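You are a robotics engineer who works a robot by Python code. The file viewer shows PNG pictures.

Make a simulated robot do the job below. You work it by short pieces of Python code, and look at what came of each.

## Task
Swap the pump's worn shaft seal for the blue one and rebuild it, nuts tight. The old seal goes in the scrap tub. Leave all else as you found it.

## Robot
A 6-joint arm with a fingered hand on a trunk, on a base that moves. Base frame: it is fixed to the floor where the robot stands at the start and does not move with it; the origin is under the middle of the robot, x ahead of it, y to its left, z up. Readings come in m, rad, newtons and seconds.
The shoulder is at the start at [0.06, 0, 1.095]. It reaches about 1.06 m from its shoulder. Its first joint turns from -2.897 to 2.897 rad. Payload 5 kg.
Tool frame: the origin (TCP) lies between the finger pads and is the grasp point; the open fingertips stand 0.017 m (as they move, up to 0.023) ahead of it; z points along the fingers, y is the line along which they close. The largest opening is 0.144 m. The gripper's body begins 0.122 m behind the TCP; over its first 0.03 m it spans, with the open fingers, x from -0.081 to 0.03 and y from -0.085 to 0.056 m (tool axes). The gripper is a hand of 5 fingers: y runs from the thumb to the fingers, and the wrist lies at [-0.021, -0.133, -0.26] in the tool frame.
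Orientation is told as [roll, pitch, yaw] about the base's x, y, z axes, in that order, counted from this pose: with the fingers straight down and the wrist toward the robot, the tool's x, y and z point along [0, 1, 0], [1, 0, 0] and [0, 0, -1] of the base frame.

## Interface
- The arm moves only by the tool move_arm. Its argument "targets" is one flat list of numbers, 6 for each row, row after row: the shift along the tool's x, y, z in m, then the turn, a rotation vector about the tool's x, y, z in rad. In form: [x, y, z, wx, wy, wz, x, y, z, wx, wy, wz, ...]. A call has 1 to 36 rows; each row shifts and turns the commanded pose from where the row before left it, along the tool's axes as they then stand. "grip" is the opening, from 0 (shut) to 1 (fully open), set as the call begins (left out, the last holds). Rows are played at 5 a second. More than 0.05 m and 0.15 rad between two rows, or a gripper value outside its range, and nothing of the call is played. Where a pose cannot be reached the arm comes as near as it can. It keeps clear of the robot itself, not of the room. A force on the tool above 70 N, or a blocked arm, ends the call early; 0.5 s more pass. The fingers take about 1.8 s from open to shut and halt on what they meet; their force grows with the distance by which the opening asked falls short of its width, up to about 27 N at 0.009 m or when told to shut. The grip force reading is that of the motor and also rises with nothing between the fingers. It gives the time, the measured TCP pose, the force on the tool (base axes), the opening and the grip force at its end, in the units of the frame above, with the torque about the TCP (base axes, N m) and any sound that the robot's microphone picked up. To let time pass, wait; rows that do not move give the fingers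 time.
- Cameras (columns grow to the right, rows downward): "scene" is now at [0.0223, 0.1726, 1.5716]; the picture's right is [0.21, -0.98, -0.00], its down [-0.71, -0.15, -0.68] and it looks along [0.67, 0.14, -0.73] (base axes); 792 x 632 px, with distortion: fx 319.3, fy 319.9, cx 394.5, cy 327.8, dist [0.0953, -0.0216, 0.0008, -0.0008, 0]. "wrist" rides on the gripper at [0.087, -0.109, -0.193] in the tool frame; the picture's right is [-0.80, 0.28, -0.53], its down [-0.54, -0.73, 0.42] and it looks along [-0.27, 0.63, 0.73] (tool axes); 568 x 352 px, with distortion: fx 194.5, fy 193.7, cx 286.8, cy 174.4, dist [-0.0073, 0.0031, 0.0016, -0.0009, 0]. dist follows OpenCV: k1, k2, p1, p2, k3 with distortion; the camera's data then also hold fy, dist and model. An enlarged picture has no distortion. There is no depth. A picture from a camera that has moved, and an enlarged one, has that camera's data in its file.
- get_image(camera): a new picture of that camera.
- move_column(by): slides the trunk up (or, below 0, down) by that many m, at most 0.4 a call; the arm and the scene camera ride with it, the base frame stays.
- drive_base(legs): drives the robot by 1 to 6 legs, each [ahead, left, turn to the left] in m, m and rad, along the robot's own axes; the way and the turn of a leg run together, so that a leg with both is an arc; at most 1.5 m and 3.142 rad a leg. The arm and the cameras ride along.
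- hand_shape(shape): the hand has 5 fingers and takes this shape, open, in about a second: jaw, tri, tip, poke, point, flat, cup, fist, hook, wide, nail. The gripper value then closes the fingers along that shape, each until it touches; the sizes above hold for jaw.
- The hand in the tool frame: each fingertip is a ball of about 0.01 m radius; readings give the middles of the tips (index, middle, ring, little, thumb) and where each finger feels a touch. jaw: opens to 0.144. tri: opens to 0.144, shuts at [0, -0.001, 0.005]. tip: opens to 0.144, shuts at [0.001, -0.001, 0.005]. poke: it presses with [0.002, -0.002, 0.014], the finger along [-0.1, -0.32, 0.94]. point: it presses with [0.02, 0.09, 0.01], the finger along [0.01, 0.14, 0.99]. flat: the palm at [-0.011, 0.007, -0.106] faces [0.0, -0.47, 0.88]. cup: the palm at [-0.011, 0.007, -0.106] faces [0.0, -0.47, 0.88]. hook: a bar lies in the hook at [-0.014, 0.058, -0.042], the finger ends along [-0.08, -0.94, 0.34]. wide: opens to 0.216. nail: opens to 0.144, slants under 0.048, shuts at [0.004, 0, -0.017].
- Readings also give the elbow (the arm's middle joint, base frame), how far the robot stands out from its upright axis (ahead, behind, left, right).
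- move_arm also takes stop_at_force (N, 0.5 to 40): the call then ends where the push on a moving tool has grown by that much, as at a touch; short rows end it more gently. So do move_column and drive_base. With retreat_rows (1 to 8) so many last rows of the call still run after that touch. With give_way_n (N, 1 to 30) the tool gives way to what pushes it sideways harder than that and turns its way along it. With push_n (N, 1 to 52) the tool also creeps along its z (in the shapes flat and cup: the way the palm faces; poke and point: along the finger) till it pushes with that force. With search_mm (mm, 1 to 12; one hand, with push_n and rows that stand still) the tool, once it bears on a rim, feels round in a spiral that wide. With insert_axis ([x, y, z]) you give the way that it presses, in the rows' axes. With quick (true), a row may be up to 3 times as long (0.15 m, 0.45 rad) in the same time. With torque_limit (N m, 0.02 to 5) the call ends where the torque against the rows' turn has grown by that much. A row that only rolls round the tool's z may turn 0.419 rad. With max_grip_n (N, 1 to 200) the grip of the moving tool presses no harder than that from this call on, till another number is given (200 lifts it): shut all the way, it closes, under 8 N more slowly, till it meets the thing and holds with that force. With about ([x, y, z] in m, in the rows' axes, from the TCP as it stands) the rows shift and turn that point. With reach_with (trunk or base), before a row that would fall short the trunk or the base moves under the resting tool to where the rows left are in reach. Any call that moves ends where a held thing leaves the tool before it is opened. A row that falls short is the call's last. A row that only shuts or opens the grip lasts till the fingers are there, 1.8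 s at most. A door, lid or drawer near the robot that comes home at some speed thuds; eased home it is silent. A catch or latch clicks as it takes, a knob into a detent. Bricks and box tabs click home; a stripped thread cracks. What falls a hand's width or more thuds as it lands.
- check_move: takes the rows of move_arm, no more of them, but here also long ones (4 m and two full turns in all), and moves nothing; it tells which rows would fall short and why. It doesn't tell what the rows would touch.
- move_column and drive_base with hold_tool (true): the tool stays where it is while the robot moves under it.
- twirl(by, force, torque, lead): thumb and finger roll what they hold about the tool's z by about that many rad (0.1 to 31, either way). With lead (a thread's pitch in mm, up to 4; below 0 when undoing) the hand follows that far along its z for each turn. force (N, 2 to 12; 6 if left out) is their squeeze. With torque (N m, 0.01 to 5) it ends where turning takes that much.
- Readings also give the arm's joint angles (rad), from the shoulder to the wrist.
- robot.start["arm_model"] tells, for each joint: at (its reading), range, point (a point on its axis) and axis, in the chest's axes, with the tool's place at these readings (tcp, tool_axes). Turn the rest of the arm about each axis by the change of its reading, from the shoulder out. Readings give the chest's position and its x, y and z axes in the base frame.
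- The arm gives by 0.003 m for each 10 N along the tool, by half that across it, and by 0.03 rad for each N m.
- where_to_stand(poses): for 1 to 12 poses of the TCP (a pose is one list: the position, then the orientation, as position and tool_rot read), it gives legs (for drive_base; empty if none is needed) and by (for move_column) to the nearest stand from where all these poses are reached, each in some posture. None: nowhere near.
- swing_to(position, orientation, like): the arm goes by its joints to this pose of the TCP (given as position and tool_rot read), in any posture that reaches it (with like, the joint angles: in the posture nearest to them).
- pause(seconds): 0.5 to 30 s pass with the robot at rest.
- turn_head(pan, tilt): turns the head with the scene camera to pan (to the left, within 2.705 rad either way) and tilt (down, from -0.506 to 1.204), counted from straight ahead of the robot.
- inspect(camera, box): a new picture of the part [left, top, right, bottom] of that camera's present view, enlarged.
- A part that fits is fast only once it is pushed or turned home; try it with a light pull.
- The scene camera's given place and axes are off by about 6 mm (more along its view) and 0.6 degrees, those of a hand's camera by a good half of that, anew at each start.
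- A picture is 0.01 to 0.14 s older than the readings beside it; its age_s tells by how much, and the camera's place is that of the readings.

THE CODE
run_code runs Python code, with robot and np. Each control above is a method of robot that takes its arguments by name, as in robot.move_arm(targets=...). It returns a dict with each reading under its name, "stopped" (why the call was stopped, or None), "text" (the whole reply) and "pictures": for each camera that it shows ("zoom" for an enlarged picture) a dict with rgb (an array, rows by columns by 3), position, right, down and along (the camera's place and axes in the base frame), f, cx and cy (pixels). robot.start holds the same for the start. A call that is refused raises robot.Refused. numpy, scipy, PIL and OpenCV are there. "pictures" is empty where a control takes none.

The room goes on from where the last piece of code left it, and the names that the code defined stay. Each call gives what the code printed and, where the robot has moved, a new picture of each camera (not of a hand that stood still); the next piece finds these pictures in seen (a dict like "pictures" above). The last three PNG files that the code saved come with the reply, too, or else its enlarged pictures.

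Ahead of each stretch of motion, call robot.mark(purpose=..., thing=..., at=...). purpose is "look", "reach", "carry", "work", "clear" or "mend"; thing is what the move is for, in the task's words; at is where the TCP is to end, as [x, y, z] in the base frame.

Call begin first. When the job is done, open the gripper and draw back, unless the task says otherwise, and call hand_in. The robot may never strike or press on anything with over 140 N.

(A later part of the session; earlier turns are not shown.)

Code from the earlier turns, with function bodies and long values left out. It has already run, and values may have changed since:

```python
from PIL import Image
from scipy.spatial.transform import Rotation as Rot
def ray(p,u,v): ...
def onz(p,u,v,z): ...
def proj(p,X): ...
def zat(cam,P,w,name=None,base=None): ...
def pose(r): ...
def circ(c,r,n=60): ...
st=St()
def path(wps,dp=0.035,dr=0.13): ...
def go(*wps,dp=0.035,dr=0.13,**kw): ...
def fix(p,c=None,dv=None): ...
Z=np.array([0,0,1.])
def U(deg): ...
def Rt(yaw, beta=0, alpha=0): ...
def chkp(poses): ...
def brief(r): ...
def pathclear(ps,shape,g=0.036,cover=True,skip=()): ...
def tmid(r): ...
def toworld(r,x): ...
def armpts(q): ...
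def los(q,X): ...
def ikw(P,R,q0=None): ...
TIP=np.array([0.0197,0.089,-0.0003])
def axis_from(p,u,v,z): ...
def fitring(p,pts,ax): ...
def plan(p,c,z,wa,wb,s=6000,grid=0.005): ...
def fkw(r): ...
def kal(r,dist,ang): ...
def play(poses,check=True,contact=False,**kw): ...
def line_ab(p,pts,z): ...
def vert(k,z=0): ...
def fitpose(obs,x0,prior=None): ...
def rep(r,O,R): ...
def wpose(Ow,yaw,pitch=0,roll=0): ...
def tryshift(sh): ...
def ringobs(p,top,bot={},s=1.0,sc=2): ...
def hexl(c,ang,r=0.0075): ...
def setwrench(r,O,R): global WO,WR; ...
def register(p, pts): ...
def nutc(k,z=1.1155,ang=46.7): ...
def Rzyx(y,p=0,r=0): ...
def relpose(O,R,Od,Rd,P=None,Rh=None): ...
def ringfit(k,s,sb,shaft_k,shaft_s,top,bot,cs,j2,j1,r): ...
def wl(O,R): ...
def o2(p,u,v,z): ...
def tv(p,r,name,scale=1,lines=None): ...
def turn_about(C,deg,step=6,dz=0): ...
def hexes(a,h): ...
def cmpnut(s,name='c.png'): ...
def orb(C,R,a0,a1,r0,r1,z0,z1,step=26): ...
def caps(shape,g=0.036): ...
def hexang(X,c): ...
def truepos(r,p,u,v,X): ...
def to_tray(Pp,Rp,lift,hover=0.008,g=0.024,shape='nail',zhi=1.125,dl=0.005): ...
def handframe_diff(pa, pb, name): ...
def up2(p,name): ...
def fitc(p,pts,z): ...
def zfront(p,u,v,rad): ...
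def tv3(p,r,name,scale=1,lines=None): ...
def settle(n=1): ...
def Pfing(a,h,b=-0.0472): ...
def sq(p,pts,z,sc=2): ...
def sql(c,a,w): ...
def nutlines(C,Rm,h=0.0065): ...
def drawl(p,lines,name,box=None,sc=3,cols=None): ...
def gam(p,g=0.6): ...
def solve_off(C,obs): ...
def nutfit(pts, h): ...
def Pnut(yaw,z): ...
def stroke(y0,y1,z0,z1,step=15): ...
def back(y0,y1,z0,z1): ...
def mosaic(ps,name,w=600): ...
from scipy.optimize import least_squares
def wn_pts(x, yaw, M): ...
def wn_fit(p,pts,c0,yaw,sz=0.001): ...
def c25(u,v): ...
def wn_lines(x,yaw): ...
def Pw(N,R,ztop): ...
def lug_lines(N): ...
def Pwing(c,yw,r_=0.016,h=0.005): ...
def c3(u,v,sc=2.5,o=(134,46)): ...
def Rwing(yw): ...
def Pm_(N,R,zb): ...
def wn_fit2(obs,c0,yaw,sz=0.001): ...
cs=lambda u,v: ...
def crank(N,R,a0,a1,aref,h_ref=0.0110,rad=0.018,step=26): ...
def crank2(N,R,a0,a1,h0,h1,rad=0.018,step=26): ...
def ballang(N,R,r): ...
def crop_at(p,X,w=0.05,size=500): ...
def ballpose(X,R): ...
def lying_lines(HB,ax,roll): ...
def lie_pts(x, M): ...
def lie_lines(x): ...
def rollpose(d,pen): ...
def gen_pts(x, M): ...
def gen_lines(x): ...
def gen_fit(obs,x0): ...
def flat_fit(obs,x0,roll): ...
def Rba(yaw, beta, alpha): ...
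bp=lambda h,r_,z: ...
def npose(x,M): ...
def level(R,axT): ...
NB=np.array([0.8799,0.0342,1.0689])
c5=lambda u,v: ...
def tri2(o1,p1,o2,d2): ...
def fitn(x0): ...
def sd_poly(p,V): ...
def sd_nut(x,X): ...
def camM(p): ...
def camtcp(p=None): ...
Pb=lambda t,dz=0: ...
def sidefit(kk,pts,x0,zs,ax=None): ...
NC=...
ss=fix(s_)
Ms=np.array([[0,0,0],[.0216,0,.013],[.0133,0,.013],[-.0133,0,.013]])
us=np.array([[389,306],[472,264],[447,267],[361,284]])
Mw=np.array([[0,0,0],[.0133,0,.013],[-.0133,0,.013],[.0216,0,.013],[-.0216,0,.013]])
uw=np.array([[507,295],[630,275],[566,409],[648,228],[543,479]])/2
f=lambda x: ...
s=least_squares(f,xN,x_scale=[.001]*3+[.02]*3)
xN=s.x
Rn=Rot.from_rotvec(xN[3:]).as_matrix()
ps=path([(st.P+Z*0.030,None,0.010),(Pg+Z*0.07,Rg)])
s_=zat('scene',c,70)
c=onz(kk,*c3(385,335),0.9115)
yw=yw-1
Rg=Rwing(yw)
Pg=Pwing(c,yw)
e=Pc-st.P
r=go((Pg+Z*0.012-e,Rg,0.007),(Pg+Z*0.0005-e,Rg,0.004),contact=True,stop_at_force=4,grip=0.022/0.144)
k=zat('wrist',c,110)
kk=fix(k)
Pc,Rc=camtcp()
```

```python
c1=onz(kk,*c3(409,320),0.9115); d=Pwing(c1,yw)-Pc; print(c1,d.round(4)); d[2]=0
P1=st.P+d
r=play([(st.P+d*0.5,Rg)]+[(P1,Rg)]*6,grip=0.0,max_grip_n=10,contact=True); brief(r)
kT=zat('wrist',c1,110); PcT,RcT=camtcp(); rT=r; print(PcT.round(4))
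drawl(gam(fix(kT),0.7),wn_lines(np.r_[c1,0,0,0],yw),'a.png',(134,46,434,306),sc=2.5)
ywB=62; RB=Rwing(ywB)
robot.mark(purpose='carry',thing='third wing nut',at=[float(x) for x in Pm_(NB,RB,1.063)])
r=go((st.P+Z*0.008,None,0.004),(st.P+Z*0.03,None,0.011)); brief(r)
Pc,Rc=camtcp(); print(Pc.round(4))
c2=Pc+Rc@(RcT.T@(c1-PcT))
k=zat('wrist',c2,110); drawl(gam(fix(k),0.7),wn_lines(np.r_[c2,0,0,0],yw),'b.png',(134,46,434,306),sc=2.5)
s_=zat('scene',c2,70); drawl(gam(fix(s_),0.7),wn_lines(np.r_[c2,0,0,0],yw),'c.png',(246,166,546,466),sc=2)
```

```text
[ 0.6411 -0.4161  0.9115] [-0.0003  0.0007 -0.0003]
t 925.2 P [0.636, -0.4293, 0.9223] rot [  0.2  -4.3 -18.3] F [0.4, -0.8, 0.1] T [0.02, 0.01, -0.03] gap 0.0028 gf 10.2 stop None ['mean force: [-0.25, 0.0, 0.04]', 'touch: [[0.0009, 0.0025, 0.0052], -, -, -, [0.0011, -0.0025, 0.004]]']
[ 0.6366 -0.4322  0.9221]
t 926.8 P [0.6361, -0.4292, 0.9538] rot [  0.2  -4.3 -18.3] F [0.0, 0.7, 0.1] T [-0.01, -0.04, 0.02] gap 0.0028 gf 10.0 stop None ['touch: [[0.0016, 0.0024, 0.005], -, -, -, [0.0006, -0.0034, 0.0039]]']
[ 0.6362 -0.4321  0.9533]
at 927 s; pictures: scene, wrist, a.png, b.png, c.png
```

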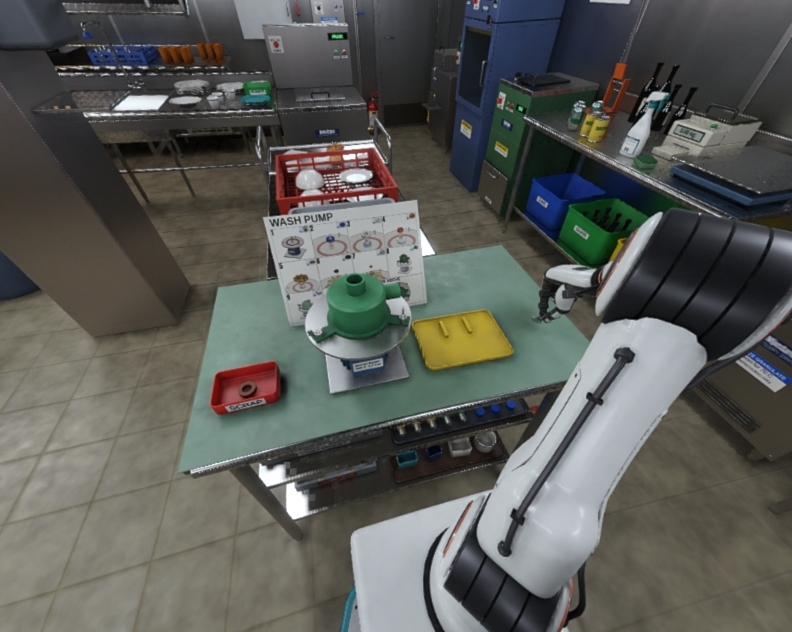

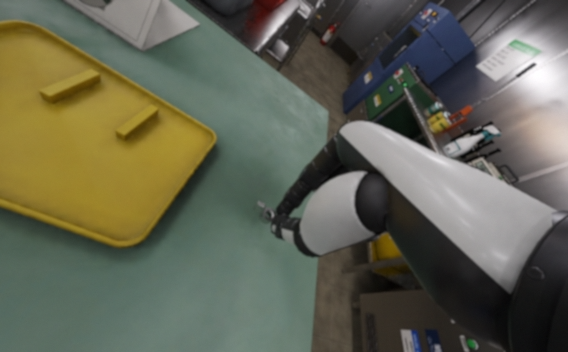

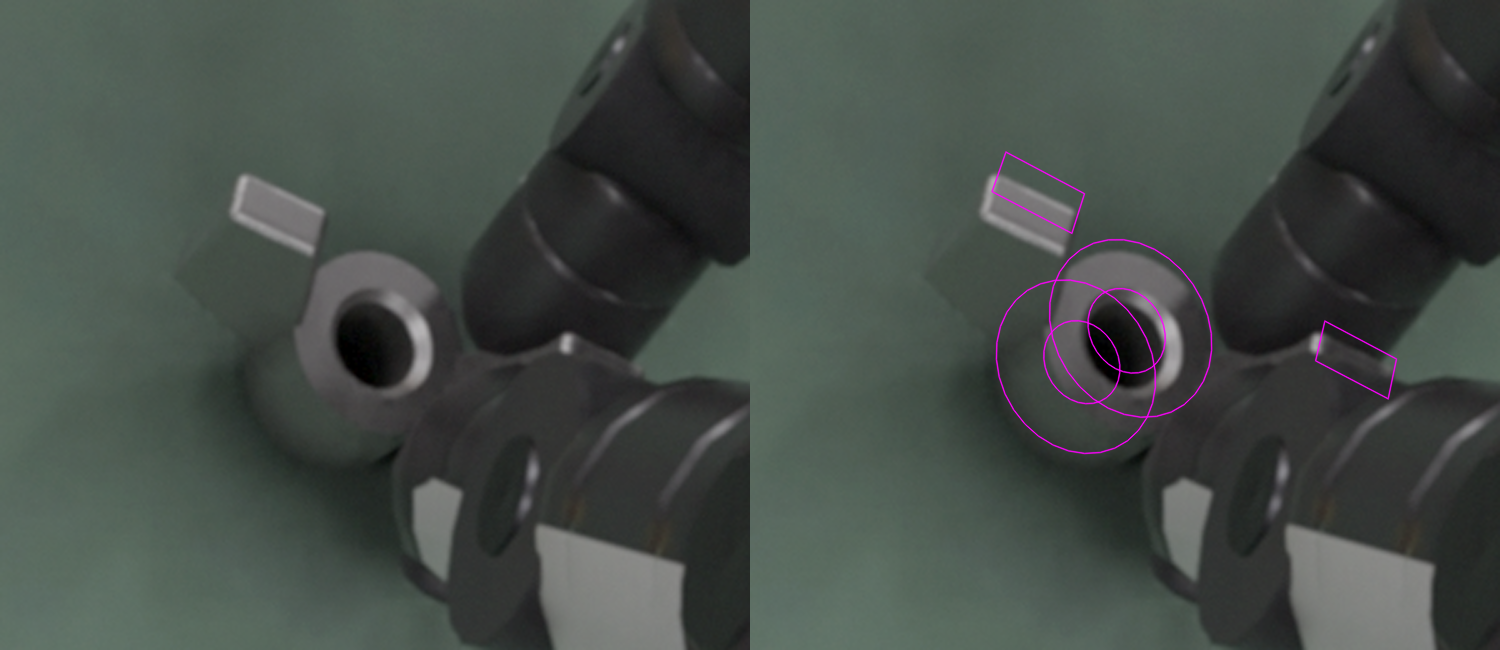

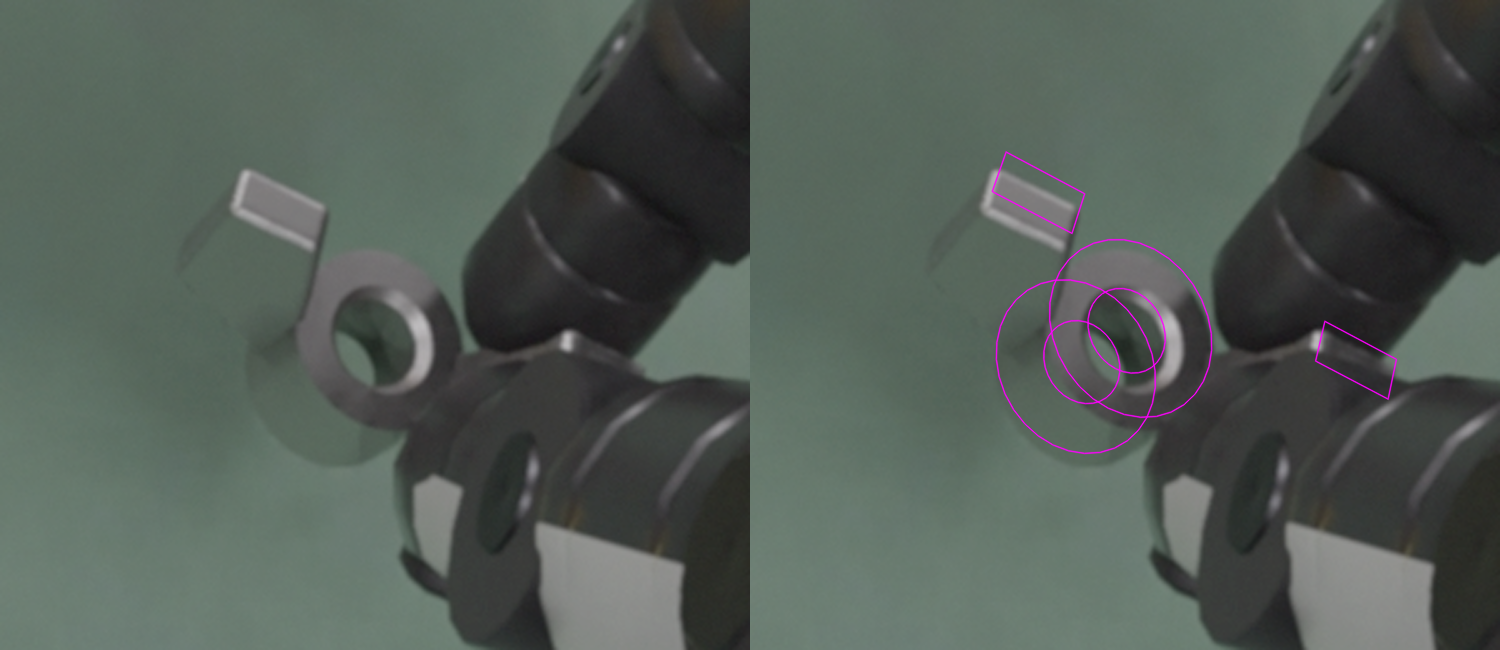

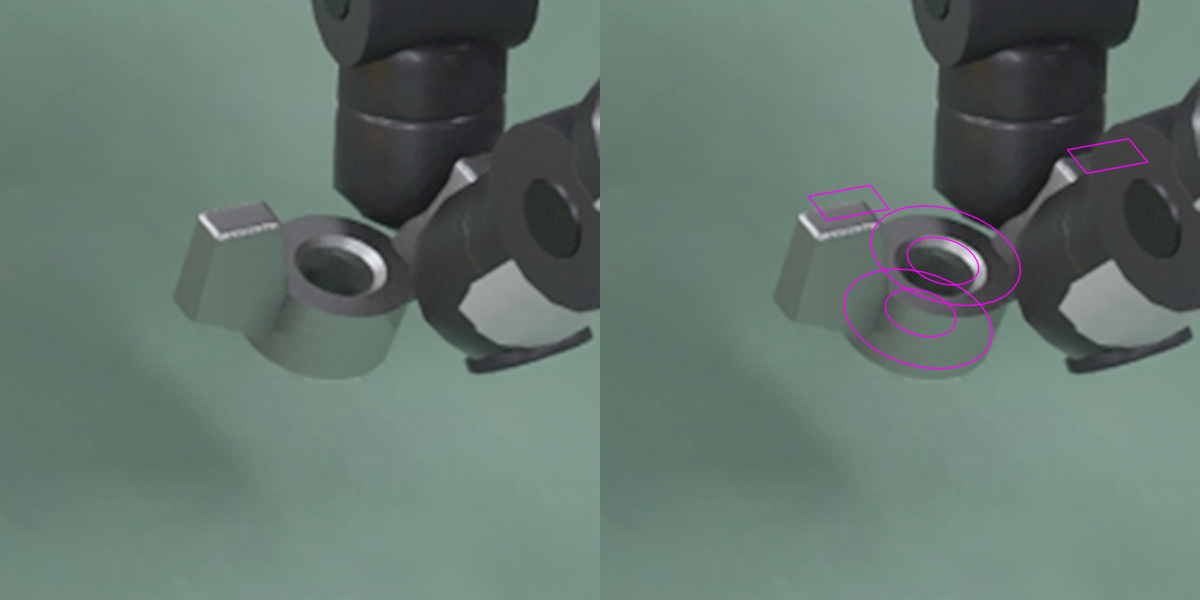

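```python
kf=fix(kT); hubW=onz(kf,*c3(378,341),0.9115); Dhub=np.linalg.norm(hubW-kf['position']); hubT=RcT.T@(hubW-PcT); mouthT=RcT.T@(hubW-Z*0.011-PcT); print(Dhub,hubT,mouthT)
NB=np.array([0.8805,0.0348,1.0689]); RB=Rwing(62); PB=Pm_(NB,RB,1.0692+0.020)
ps=path([(st.P+np.array([0.02,0.02,0.07]),None),((0.77,-0.25,1.14),Rwing(36)),((0.875,-0.06,1.17),RB),(PB+Z*0.025,RB,0.025),(PB,RB,0.007)],dp=0.03,dr=0.1)
print(len(ps),pathclear(ps,'tip',0.003))
r=play(ps); brief(r)
Pc,Rc=camtcp(); m_=Pc+Rc@mouthT; print(m_.round(4),(Pc-st.P).round(4))
k=zat('wrist',(m_+NB)/2,110); kk=fix(k); drawl(gam(kk,0.7),wn_lines(np.r_[m_+Z*0.011,0,0,3],62)+lug_lines(NB),'a.png',(134,46,434,306),sc=2.5)
```

```text
0.24240416624431915 [ 0.0165 -0.0031  0.0105] [ 0.0164 -0.004   0.0215]
28 (0.0388, 'cover')
t 933.5 P [0.8953, 0.0285, 1.1107] rot [ 0.2 -4.4 58.6] F [0.3, -0.4, -0.7] T [-0.02, -0.04, 0.01] gap 0.0028 gf 9.9 stop None ['touch: [[0.0021, 0.0021, 0.0054], -, -, -, [0.0017, -0.0029, 0.0042]]']
[0.8811 0.0339 1.0881] [ 0.0009 -0.0012 -0.0009]
at 934 s; pictures: scene, wrist, a.png
```

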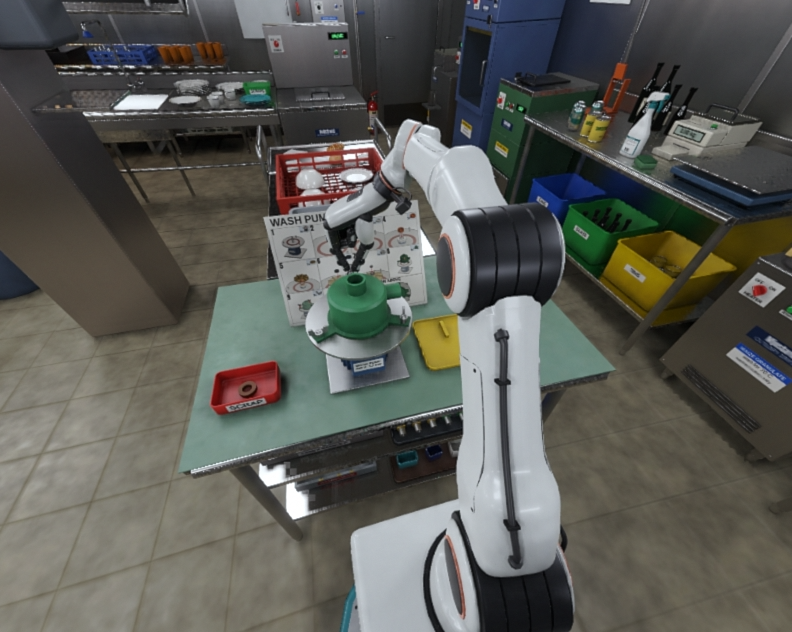

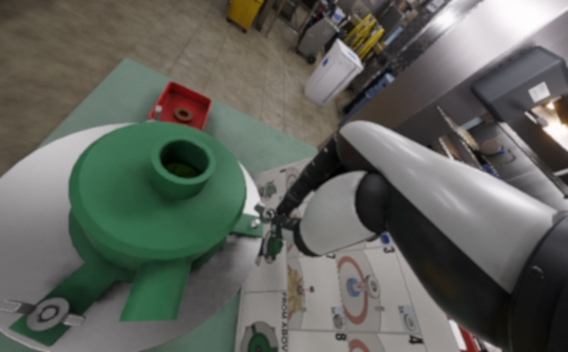

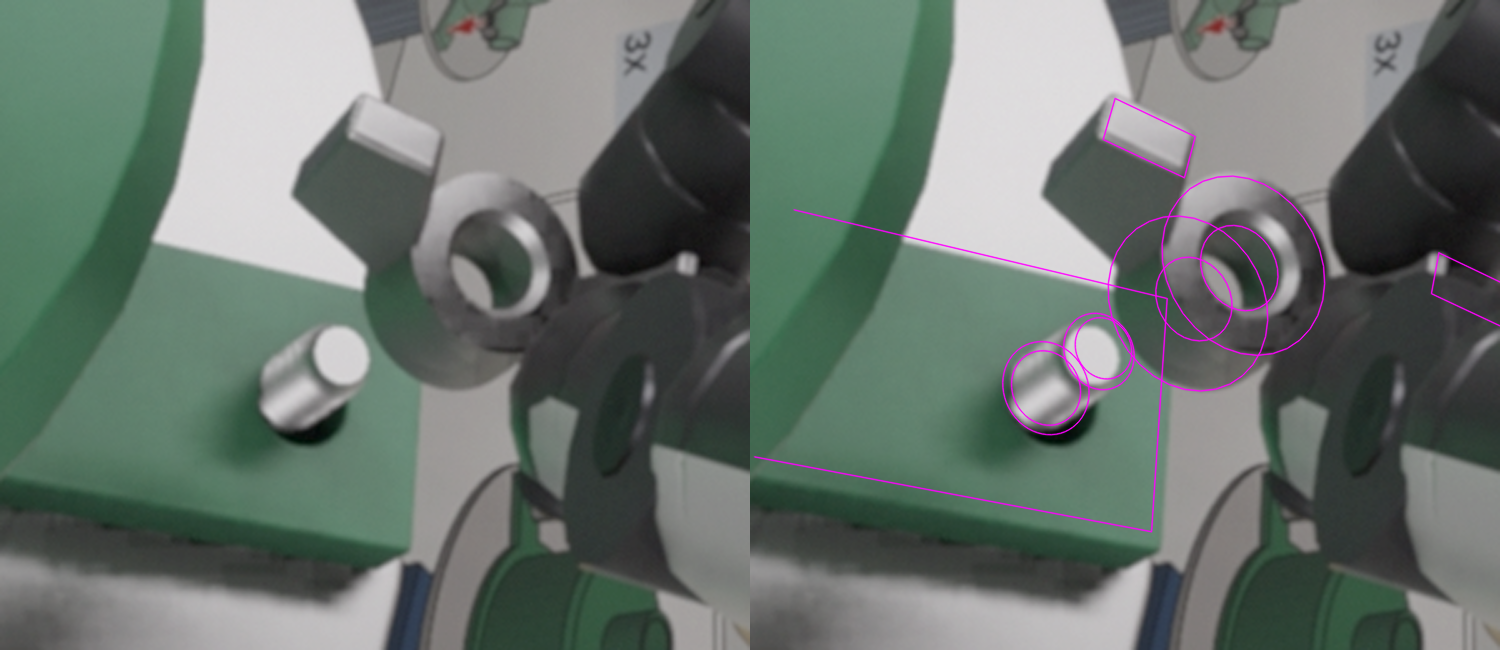

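```python
def offs(kk,hub,top=None,foot=None):
    o,d=ray(kk,*c3(*hub)); H=o+d/np.linalg.norm(d)*Dhub; m=H-Z*0.011
    S=[]
    if top: S.append(onz(kk,*c3(*top),1.0692))
    if foot: S.append(onz(kk,*c3(*foot),1.0571))
    print('mouth',m.round(4),'stud',[q.round(4) for q in S],'off',[(m-q)[:2].round(4) for q in S]); return m,S
m,S=offs(kk,(495,262),(341,355),(294,394))
d=np.r_[(S[0]-m)[:2],1.0735-m[2]]; print(d)
P0_=st.P.copy()
r=go((P0_+d+Z*0.005,None,0.005),(P0_+d,None,0.0018),contact=True,stop_at_force=2.5); brief(r)
Pc,Rc=camtcp(); m_=Pc+Rc@mouthT; print(m_.round(4),(Pc-st.P).round(4))
k=zat('wrist',(m_+NB)/2,100); kk=fix(k); drawl(gam(kk,0.7),wn_lines(np.r_[m_+Z*0.011,0,0,3],62)+lug_lines(np.r_[S[0][:2],1.069]),'a.png',(134,46,434,306),sc=2.5)
```

```text
mouth [0.8811 0.034  1.0882] stud [array([0.88  , 0.0346, 1.0692]), array([0.8804, 0.0342, 1.0571])] off [array([ 0.0011, -0.0006]), array([ 0.0007, -0.0002])]
[-0.0011  0.0006 -0.0147]
t 934.9 P [0.8947, 0.0286, 1.0951] rot [ 0.2 -4.4 58.6] F [0.4, -0.4, -0.4] T [-0.02, 0.03, 0.0] gap 0.0028 gf 10.0 stop None ['touch: [[0.0011, 0.0029, 0.0052], -, -, -, [0.0012, -0.0032, 0.0043]]']
[0.879  0.0334 1.0741] [ 0.     -0.0023 -0.0002]
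at 935 s; pictures: scene, wrist, a.png
```

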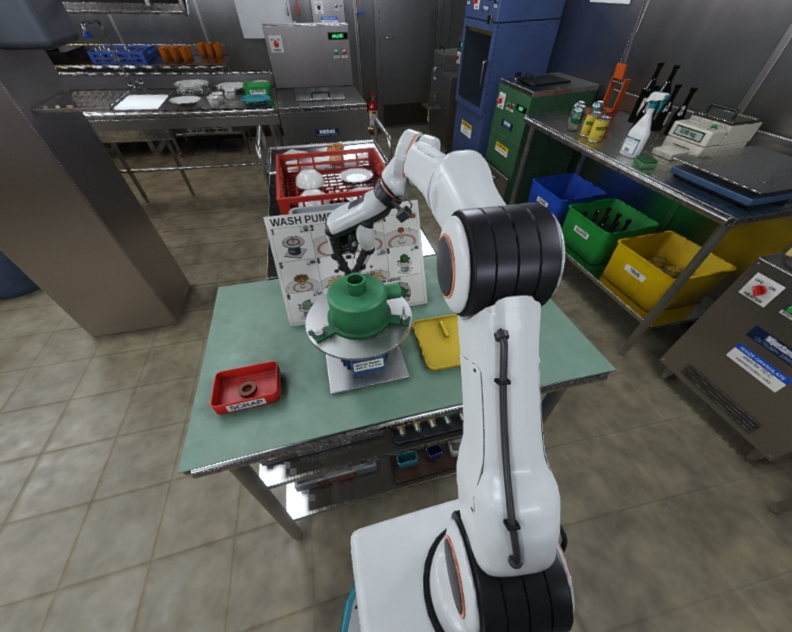

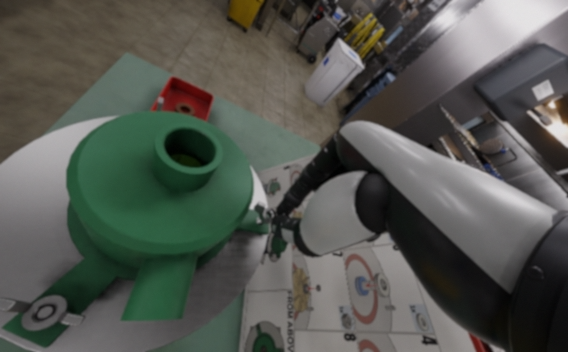

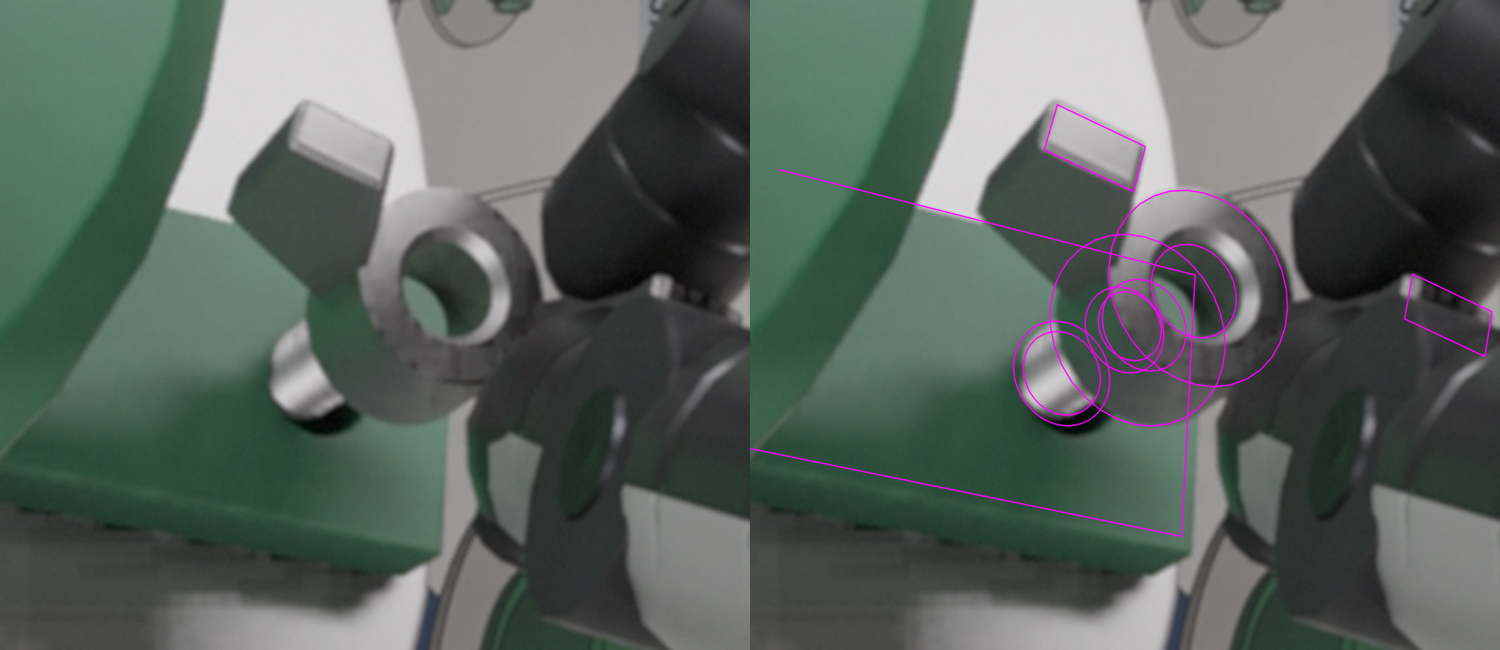

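```python
m,S2=offs(kk,(450,285),None,(310,377))
o_=(m-S2[0])[:2]+np.array([0.0002,-0.0002]); print('TCP z',pose(r)[0][2],Pc[2],st.P[2])
d=np.r_[-o_,0]; P0_=st.P.copy(); rH=r
r=go((P0_+d-Z*0.0012,None,0.0015),(P0_+d-Z*0.0075,None,0.0012),contact=True,stop_at_force=2.0); brief(r); print((st.P-P0_).round(4))
Pc,Rc=camtcp(); m_=Pc+Rc@mouthT; print(m_.round(4),toworld(r,mouthT).round(4))
k=zat('wrist',(m_+NB)/2+Z*0.004,90); kk=fix(k); drawl(gam(kk,0.7),wn_lines(np.r_[m_+Z*0.011,0,0,3],62)+lug_lines(np.r_[S[0][:2],1.069])[:1],'a.png',(134,46,434,306),sc=2.5)
```

```text
mouth [0.879  0.0335 1.0742] stud [array([0.88  , 0.0344, 1.0571])] off [array([-0.001 , -0.0009])]
TCP z 1.0951 1.0958434503119927 1.096013823887496
t 937.0 P [0.8952, 0.0284, 1.0889] rot [ 0.2 -4.4 58.6] F [-0.8, 0.5, 0.0] T [-0.03, 0.02, -0.02] gap 0.0028 gf 9.9 stop None ['touch: [[0.0016, 0.0019, 0.0048], -, -, -, [0.0013, -0.0025, 0.005]]']
[ 0.0008  0.0011 -0.0075]
[0.8801 0.0358 1.0653] [0.8799 0.035  1.0673]
at 937 s; pictures: scene, wrist, a.png
```

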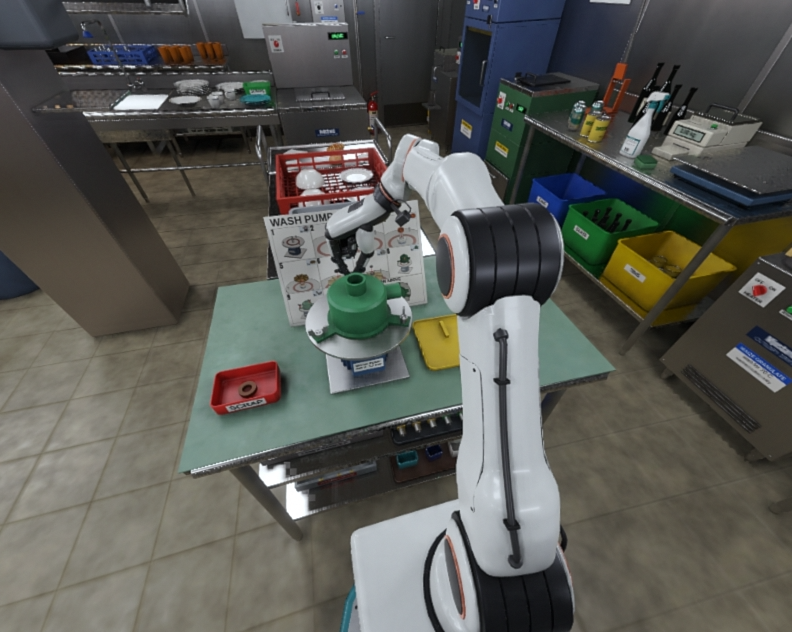

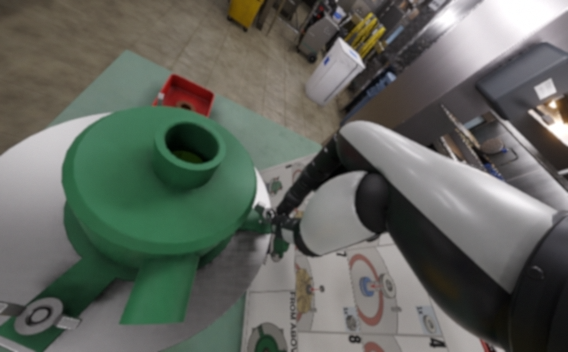

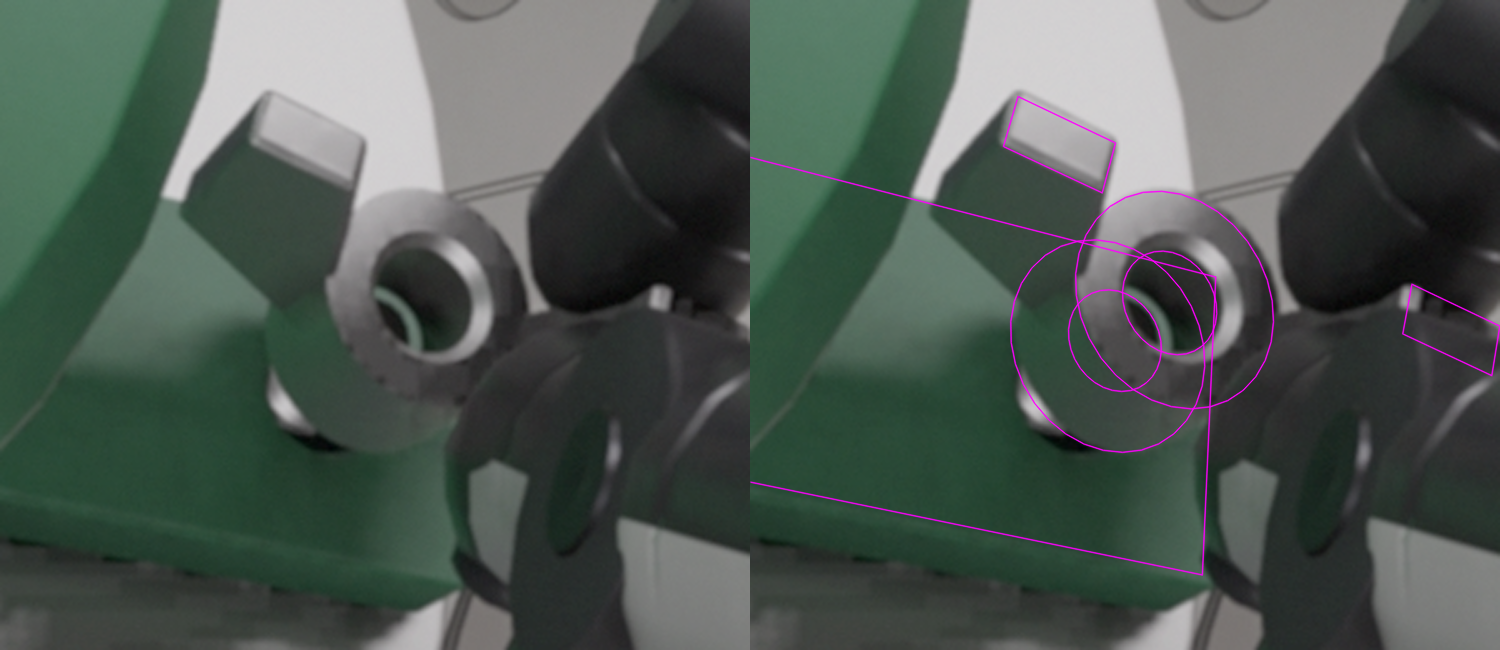

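```python
vd=(m_-kk['position'])*np.array([1,1,0]); vd/=np.linalg.norm(vd); print(vd)
P0_=st.P.copy(); d=-0.0004*vd
r=go((P0_+d-Z*0.001,None,0.0012),(P0_+d-Z*0.0045,None,0.001),contact=True,stop_at_force=2.0); brief(r); print((st.P-P0_).round(4))
Pc,Rc=camtcp(); m_=Pc+Rc@mouthT; print(m_.round(4),toworld(r,mouthT).round(4))
k=zat('wrist',(m_+NB)/2+Z*0.006,90); kk=fix(k); drawl(gam(kk,0.6),wn_lines(np.r_[m_+Z*0.011,0,0,3],62)+lug_lines(np.r_[S[0][:2],1.069])[:1],'a.png',(134,46,434,306),sc=2.5)
```

```text
[ 0.8822  0.4708 -0.    ]
t 938.5 P [0.8947, 0.0297, 1.0853] rot [ 0.2 -4.4 58.6] F [-2.2, -1.6, -0.6] T [-0.01, -0.01, -0.01] gap 0.0029 gf 9.7 stop stopped in row 5: the force on the tool changed by as much as was asked; the commanded pose now lies on the row's line, as far along as the tool got ['touch: [[0.0006, 0.0014, 0.0047], -, -, -, [0.0014, -0.0047, 0.0041]]', "stopped in row 5: the force on the tool changed by as much as was asked; the commanded pose now lies on the row's line, as far along as the tool got"]
[-0.0004 -0.0002 -0.0032]
[0.8813 0.0362 1.0637] [0.8794 0.0363 1.0637]
at 938 s; pictures: scene, wrist, a.png
```

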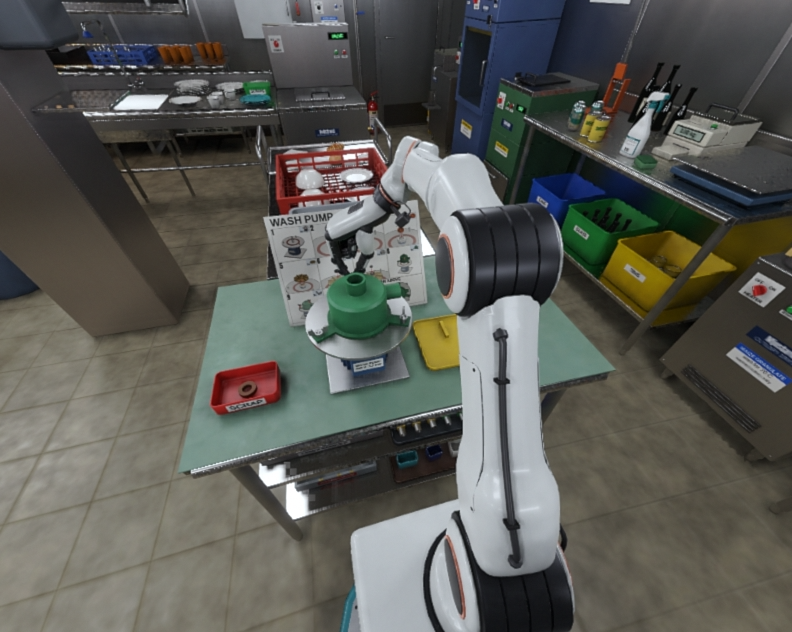

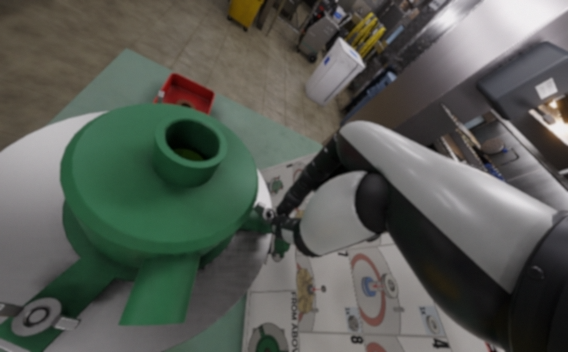

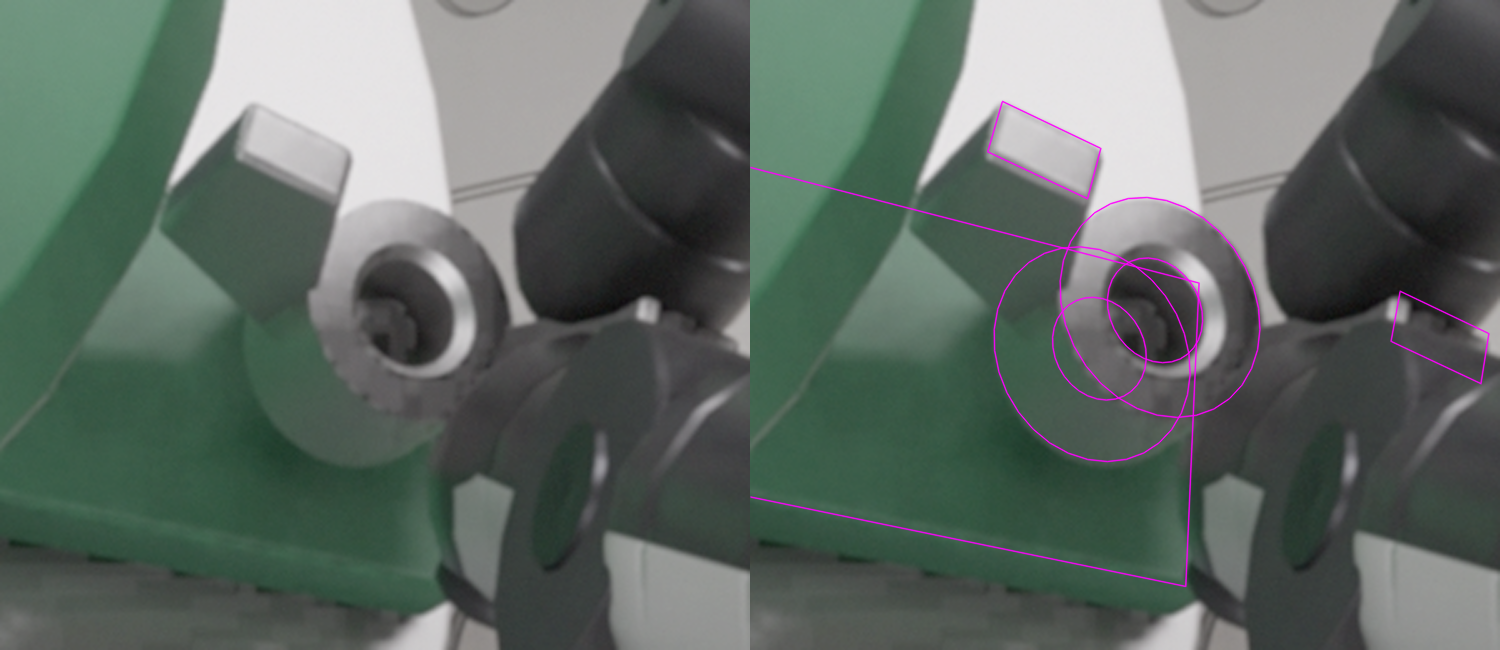

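```python
P0_=st.P.copy(); d=np.array([-0.0007,-0.0005,0])
r=go((P0_+d-Z*0.0003,None,0.0012),contact=True); brief(r)
r=go((P0_+d-Z*0.0036,None,0.0009),contact=True,stop_at_force=2.0); brief(r); print((st.P-P0_).round(4))
Pc,Rc=camtcp(); m_=Pc+Rc@mouthT; print(m_.round(4),toworld(r,mouthT).round(4))
k=zat('wrist',(m_+NB)/2+Z*0.007,90); kk=fix(k); drawl(gam(kk,0.6),wn_lines(np.r_[m_+Z*0.011,0,0,3],62)+lug_lines(np.r_[S[0][:2],1.069])[:1],'a.png',(134,46,434,306),sc=2.5)
```

```text
t 938.9 P [0.8943, 0.0292, 1.0846] rot [ 0.1 -4.4 58.6] F [2.8, 0.9, 0.0] T [0.02, -0.05, 0.03] gap 0.0028 gf 9.3 stop None ['touch: [[0.0013, 0.0021, 0.0048], -, -, -, [0.0005, -0.0033, 0.004]]']
t 940.0 P [0.8945, 0.029, 1.0845] rot [ 0.2 -4.4 58.6] F [0.4, 1.4, 0.9] T [0.04, 0.01, 0.01] gap 0.0028 gf 10.1 stop stopped in row 3: the force on the tool changed by as much as was asked; the commanded pose now lies on the row's line, as far along as the tool got ['touch: [[0.0013, 0.002, 0.0046], -, -, -, [0.0007, -0.003, 0.0035]]', "stopped in row 3: the force on the tool changed by as much as was asked; the commanded pose now lies on the row's line, as far along as the tool got"]
[-0.0007 -0.0005 -0.0008]
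[0.8802 0.0367 1.0628] [0.8792 0.0356 1.0629]
at 940 s; pictures: scene, wrist, a.png
```

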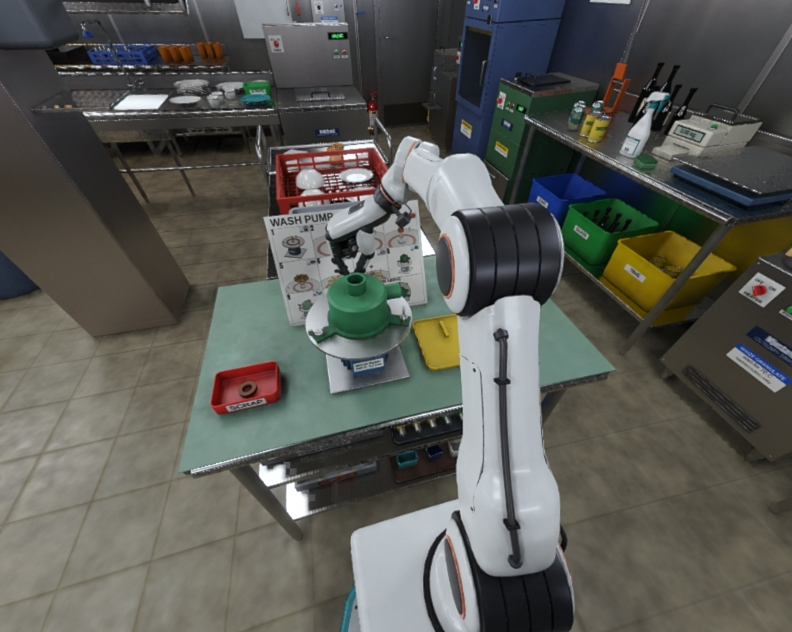

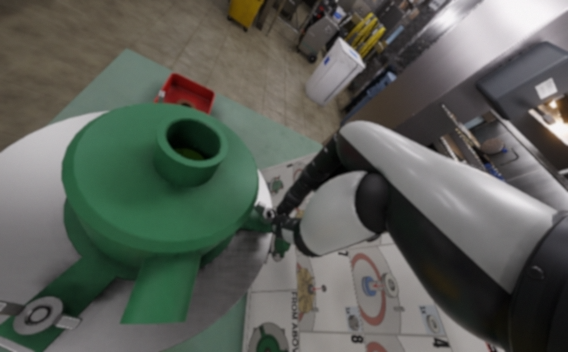

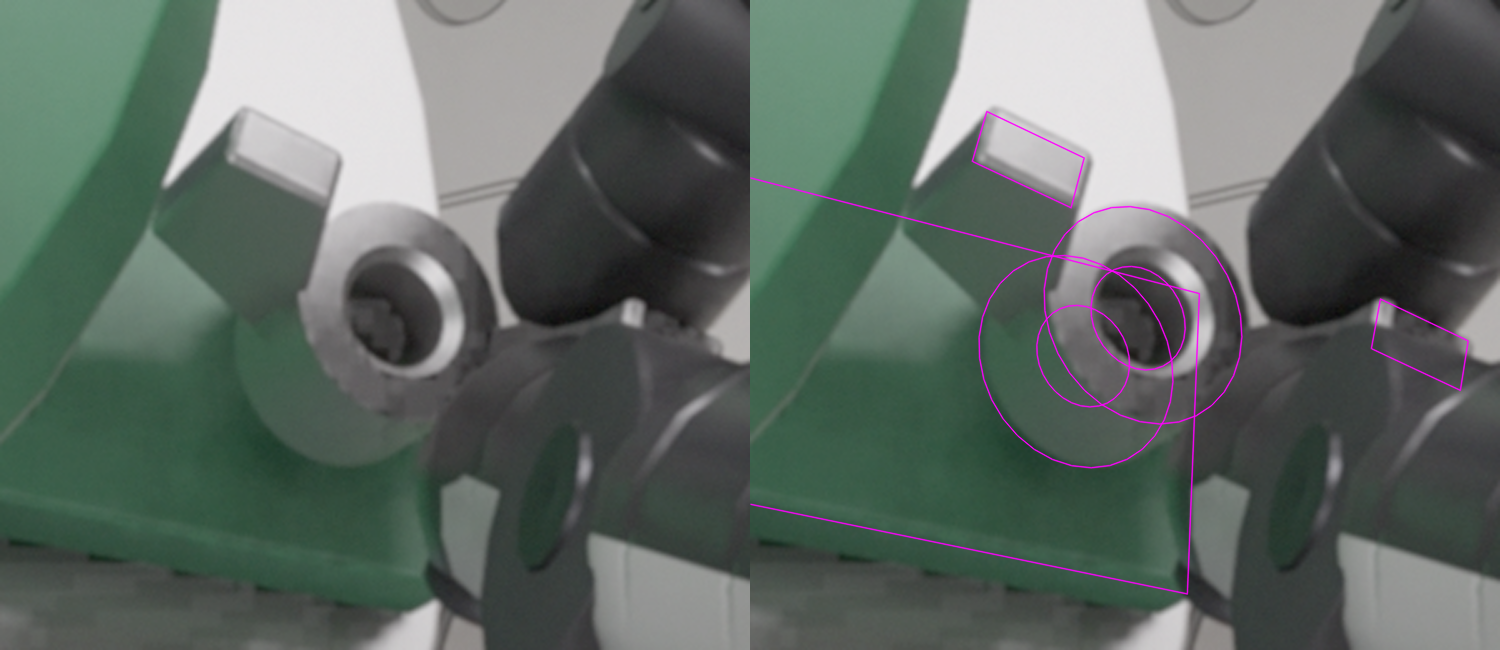

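```python
robot.mark(purpose='clear',thing='third wing nut',at=[float(x) for x in st.P+Z*0.03])
r=play([(st.P,st.R)]*3,grip=0.022/0.144,contact=True); brief(r)
k=zat('wrist',(m_+NB)/2+Z*0.007,90); kk=fix(k); drawl(gam(kk,0.6),wn_lines(np.r_[m_+Z*0.011,0,0,3],62)+lug_lines(np.r_[S[0][:2],1.069])[:1],'a.png',(134,46,434,306),sc=2.5)
```

```text
t 941.9 P [0.8943, 0.0287, 1.0845] rot [ 0.2 -4.4 58.6] F [0.4, -0.4, -0.6] T [0.01, 0.01, -0.01] gap 0.0239 gf 0.1 stop None ['mean force: [0.49, 0.32, 0.14]']
at 942 s; pictures: scene, wrist, a.png
```

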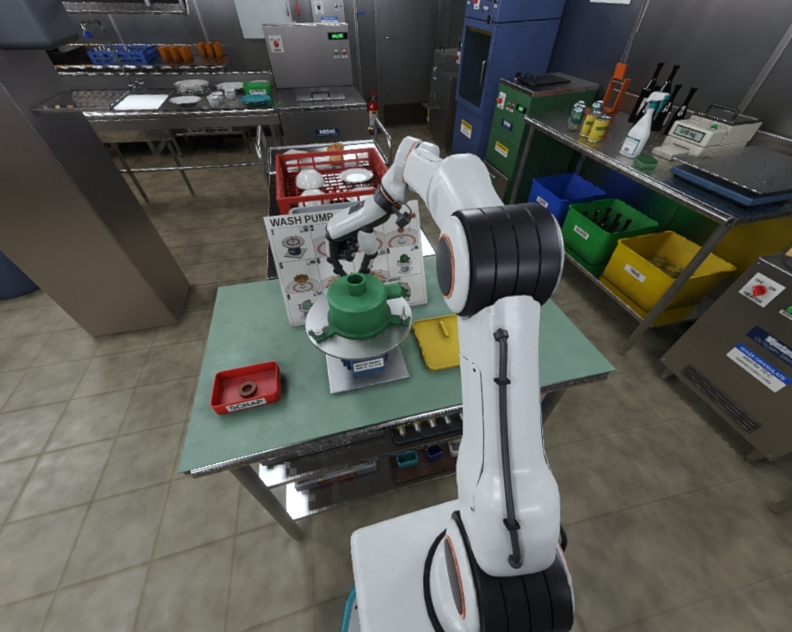

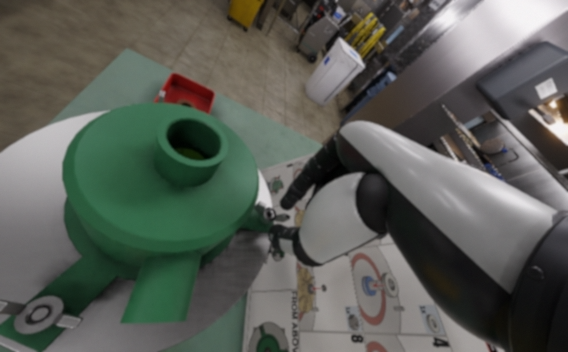

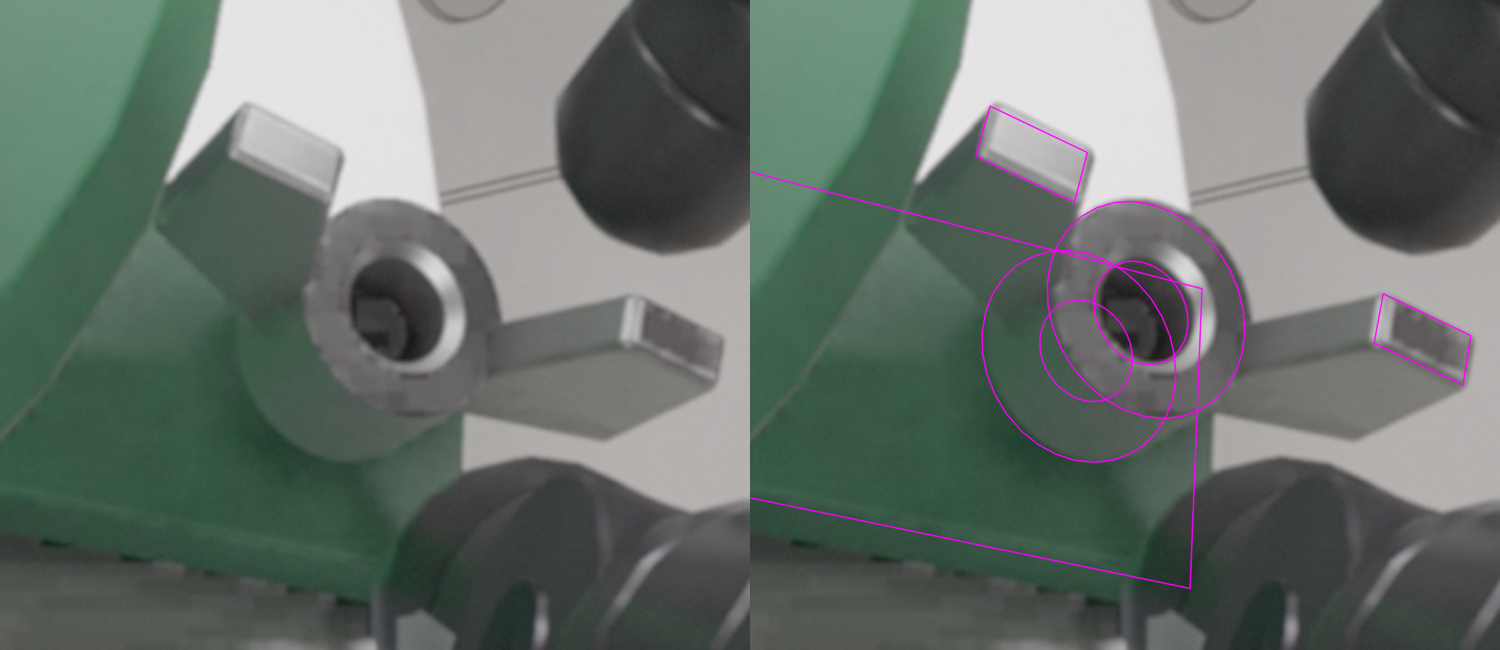

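```python
NB=np.array([0.8801,0.0353,1.0689]); RC=Rt(70,4); a0=65
Ps=ballpose(NB+0.0185*U(a0)+Z*0.0105,RC); Pup=Ps+Z*0.07
ps=path([(st.P+Z*0.028,None,0.010),(Pup,RC,0.025)])
robot.mark(purpose='reach',thing='third wing nut',at=[float(x) for x in Ps])
r=play(ps); brief(r)
r=robot.hand_shape(shape='point'); st.r=r
r=go((Ps+Z*0.022,RC,0.012),(Ps+Z*0.018,RC,0.002)); brief(r); print(r['fingertips'][0])
Pc,Rc=camtcp(); print((Pc-st.P).round(4),(pose(r)[0]-st.P).round(4))
k=zat('wrist',NB+Z*0.008,130); kk=fix(k); bl=Pc+Rc@TIP; drawl(gam(kk,0.7),wn_lines(np.r_[NB[:2],1.074,0,0,3],62)+[circ(bl,0.0095),circ(np.r_[bl[:2],1.0794],0.0095)],'a.png',(134,46,434,306),sc=2.5)
```

```text
t 943.8 P [0.8759, -0.0396, 1.1481] rot [ 3.5 -0.2 69.6] F [-0.2, 0.1, -0.4] T [-0.03, -0.05, 0.01] gap 0.0239 gf 0.1 stop None []
t 947.5 P [0.8758, -0.0383, 1.0954] rot [ 4.1  0.1 70.1] F [0.1, -0.3, 0.4] T [0.0, -0.01, 0.0] gap 0.1363 gf 0.0 stop None []
[0.0192, 0.0887, 0.0001]
[ 0.0007  0.0002 -0.0016] [-0.0001 -0.     -0.0001]
at 947 s; pictures: scene, wrist, a.png
```

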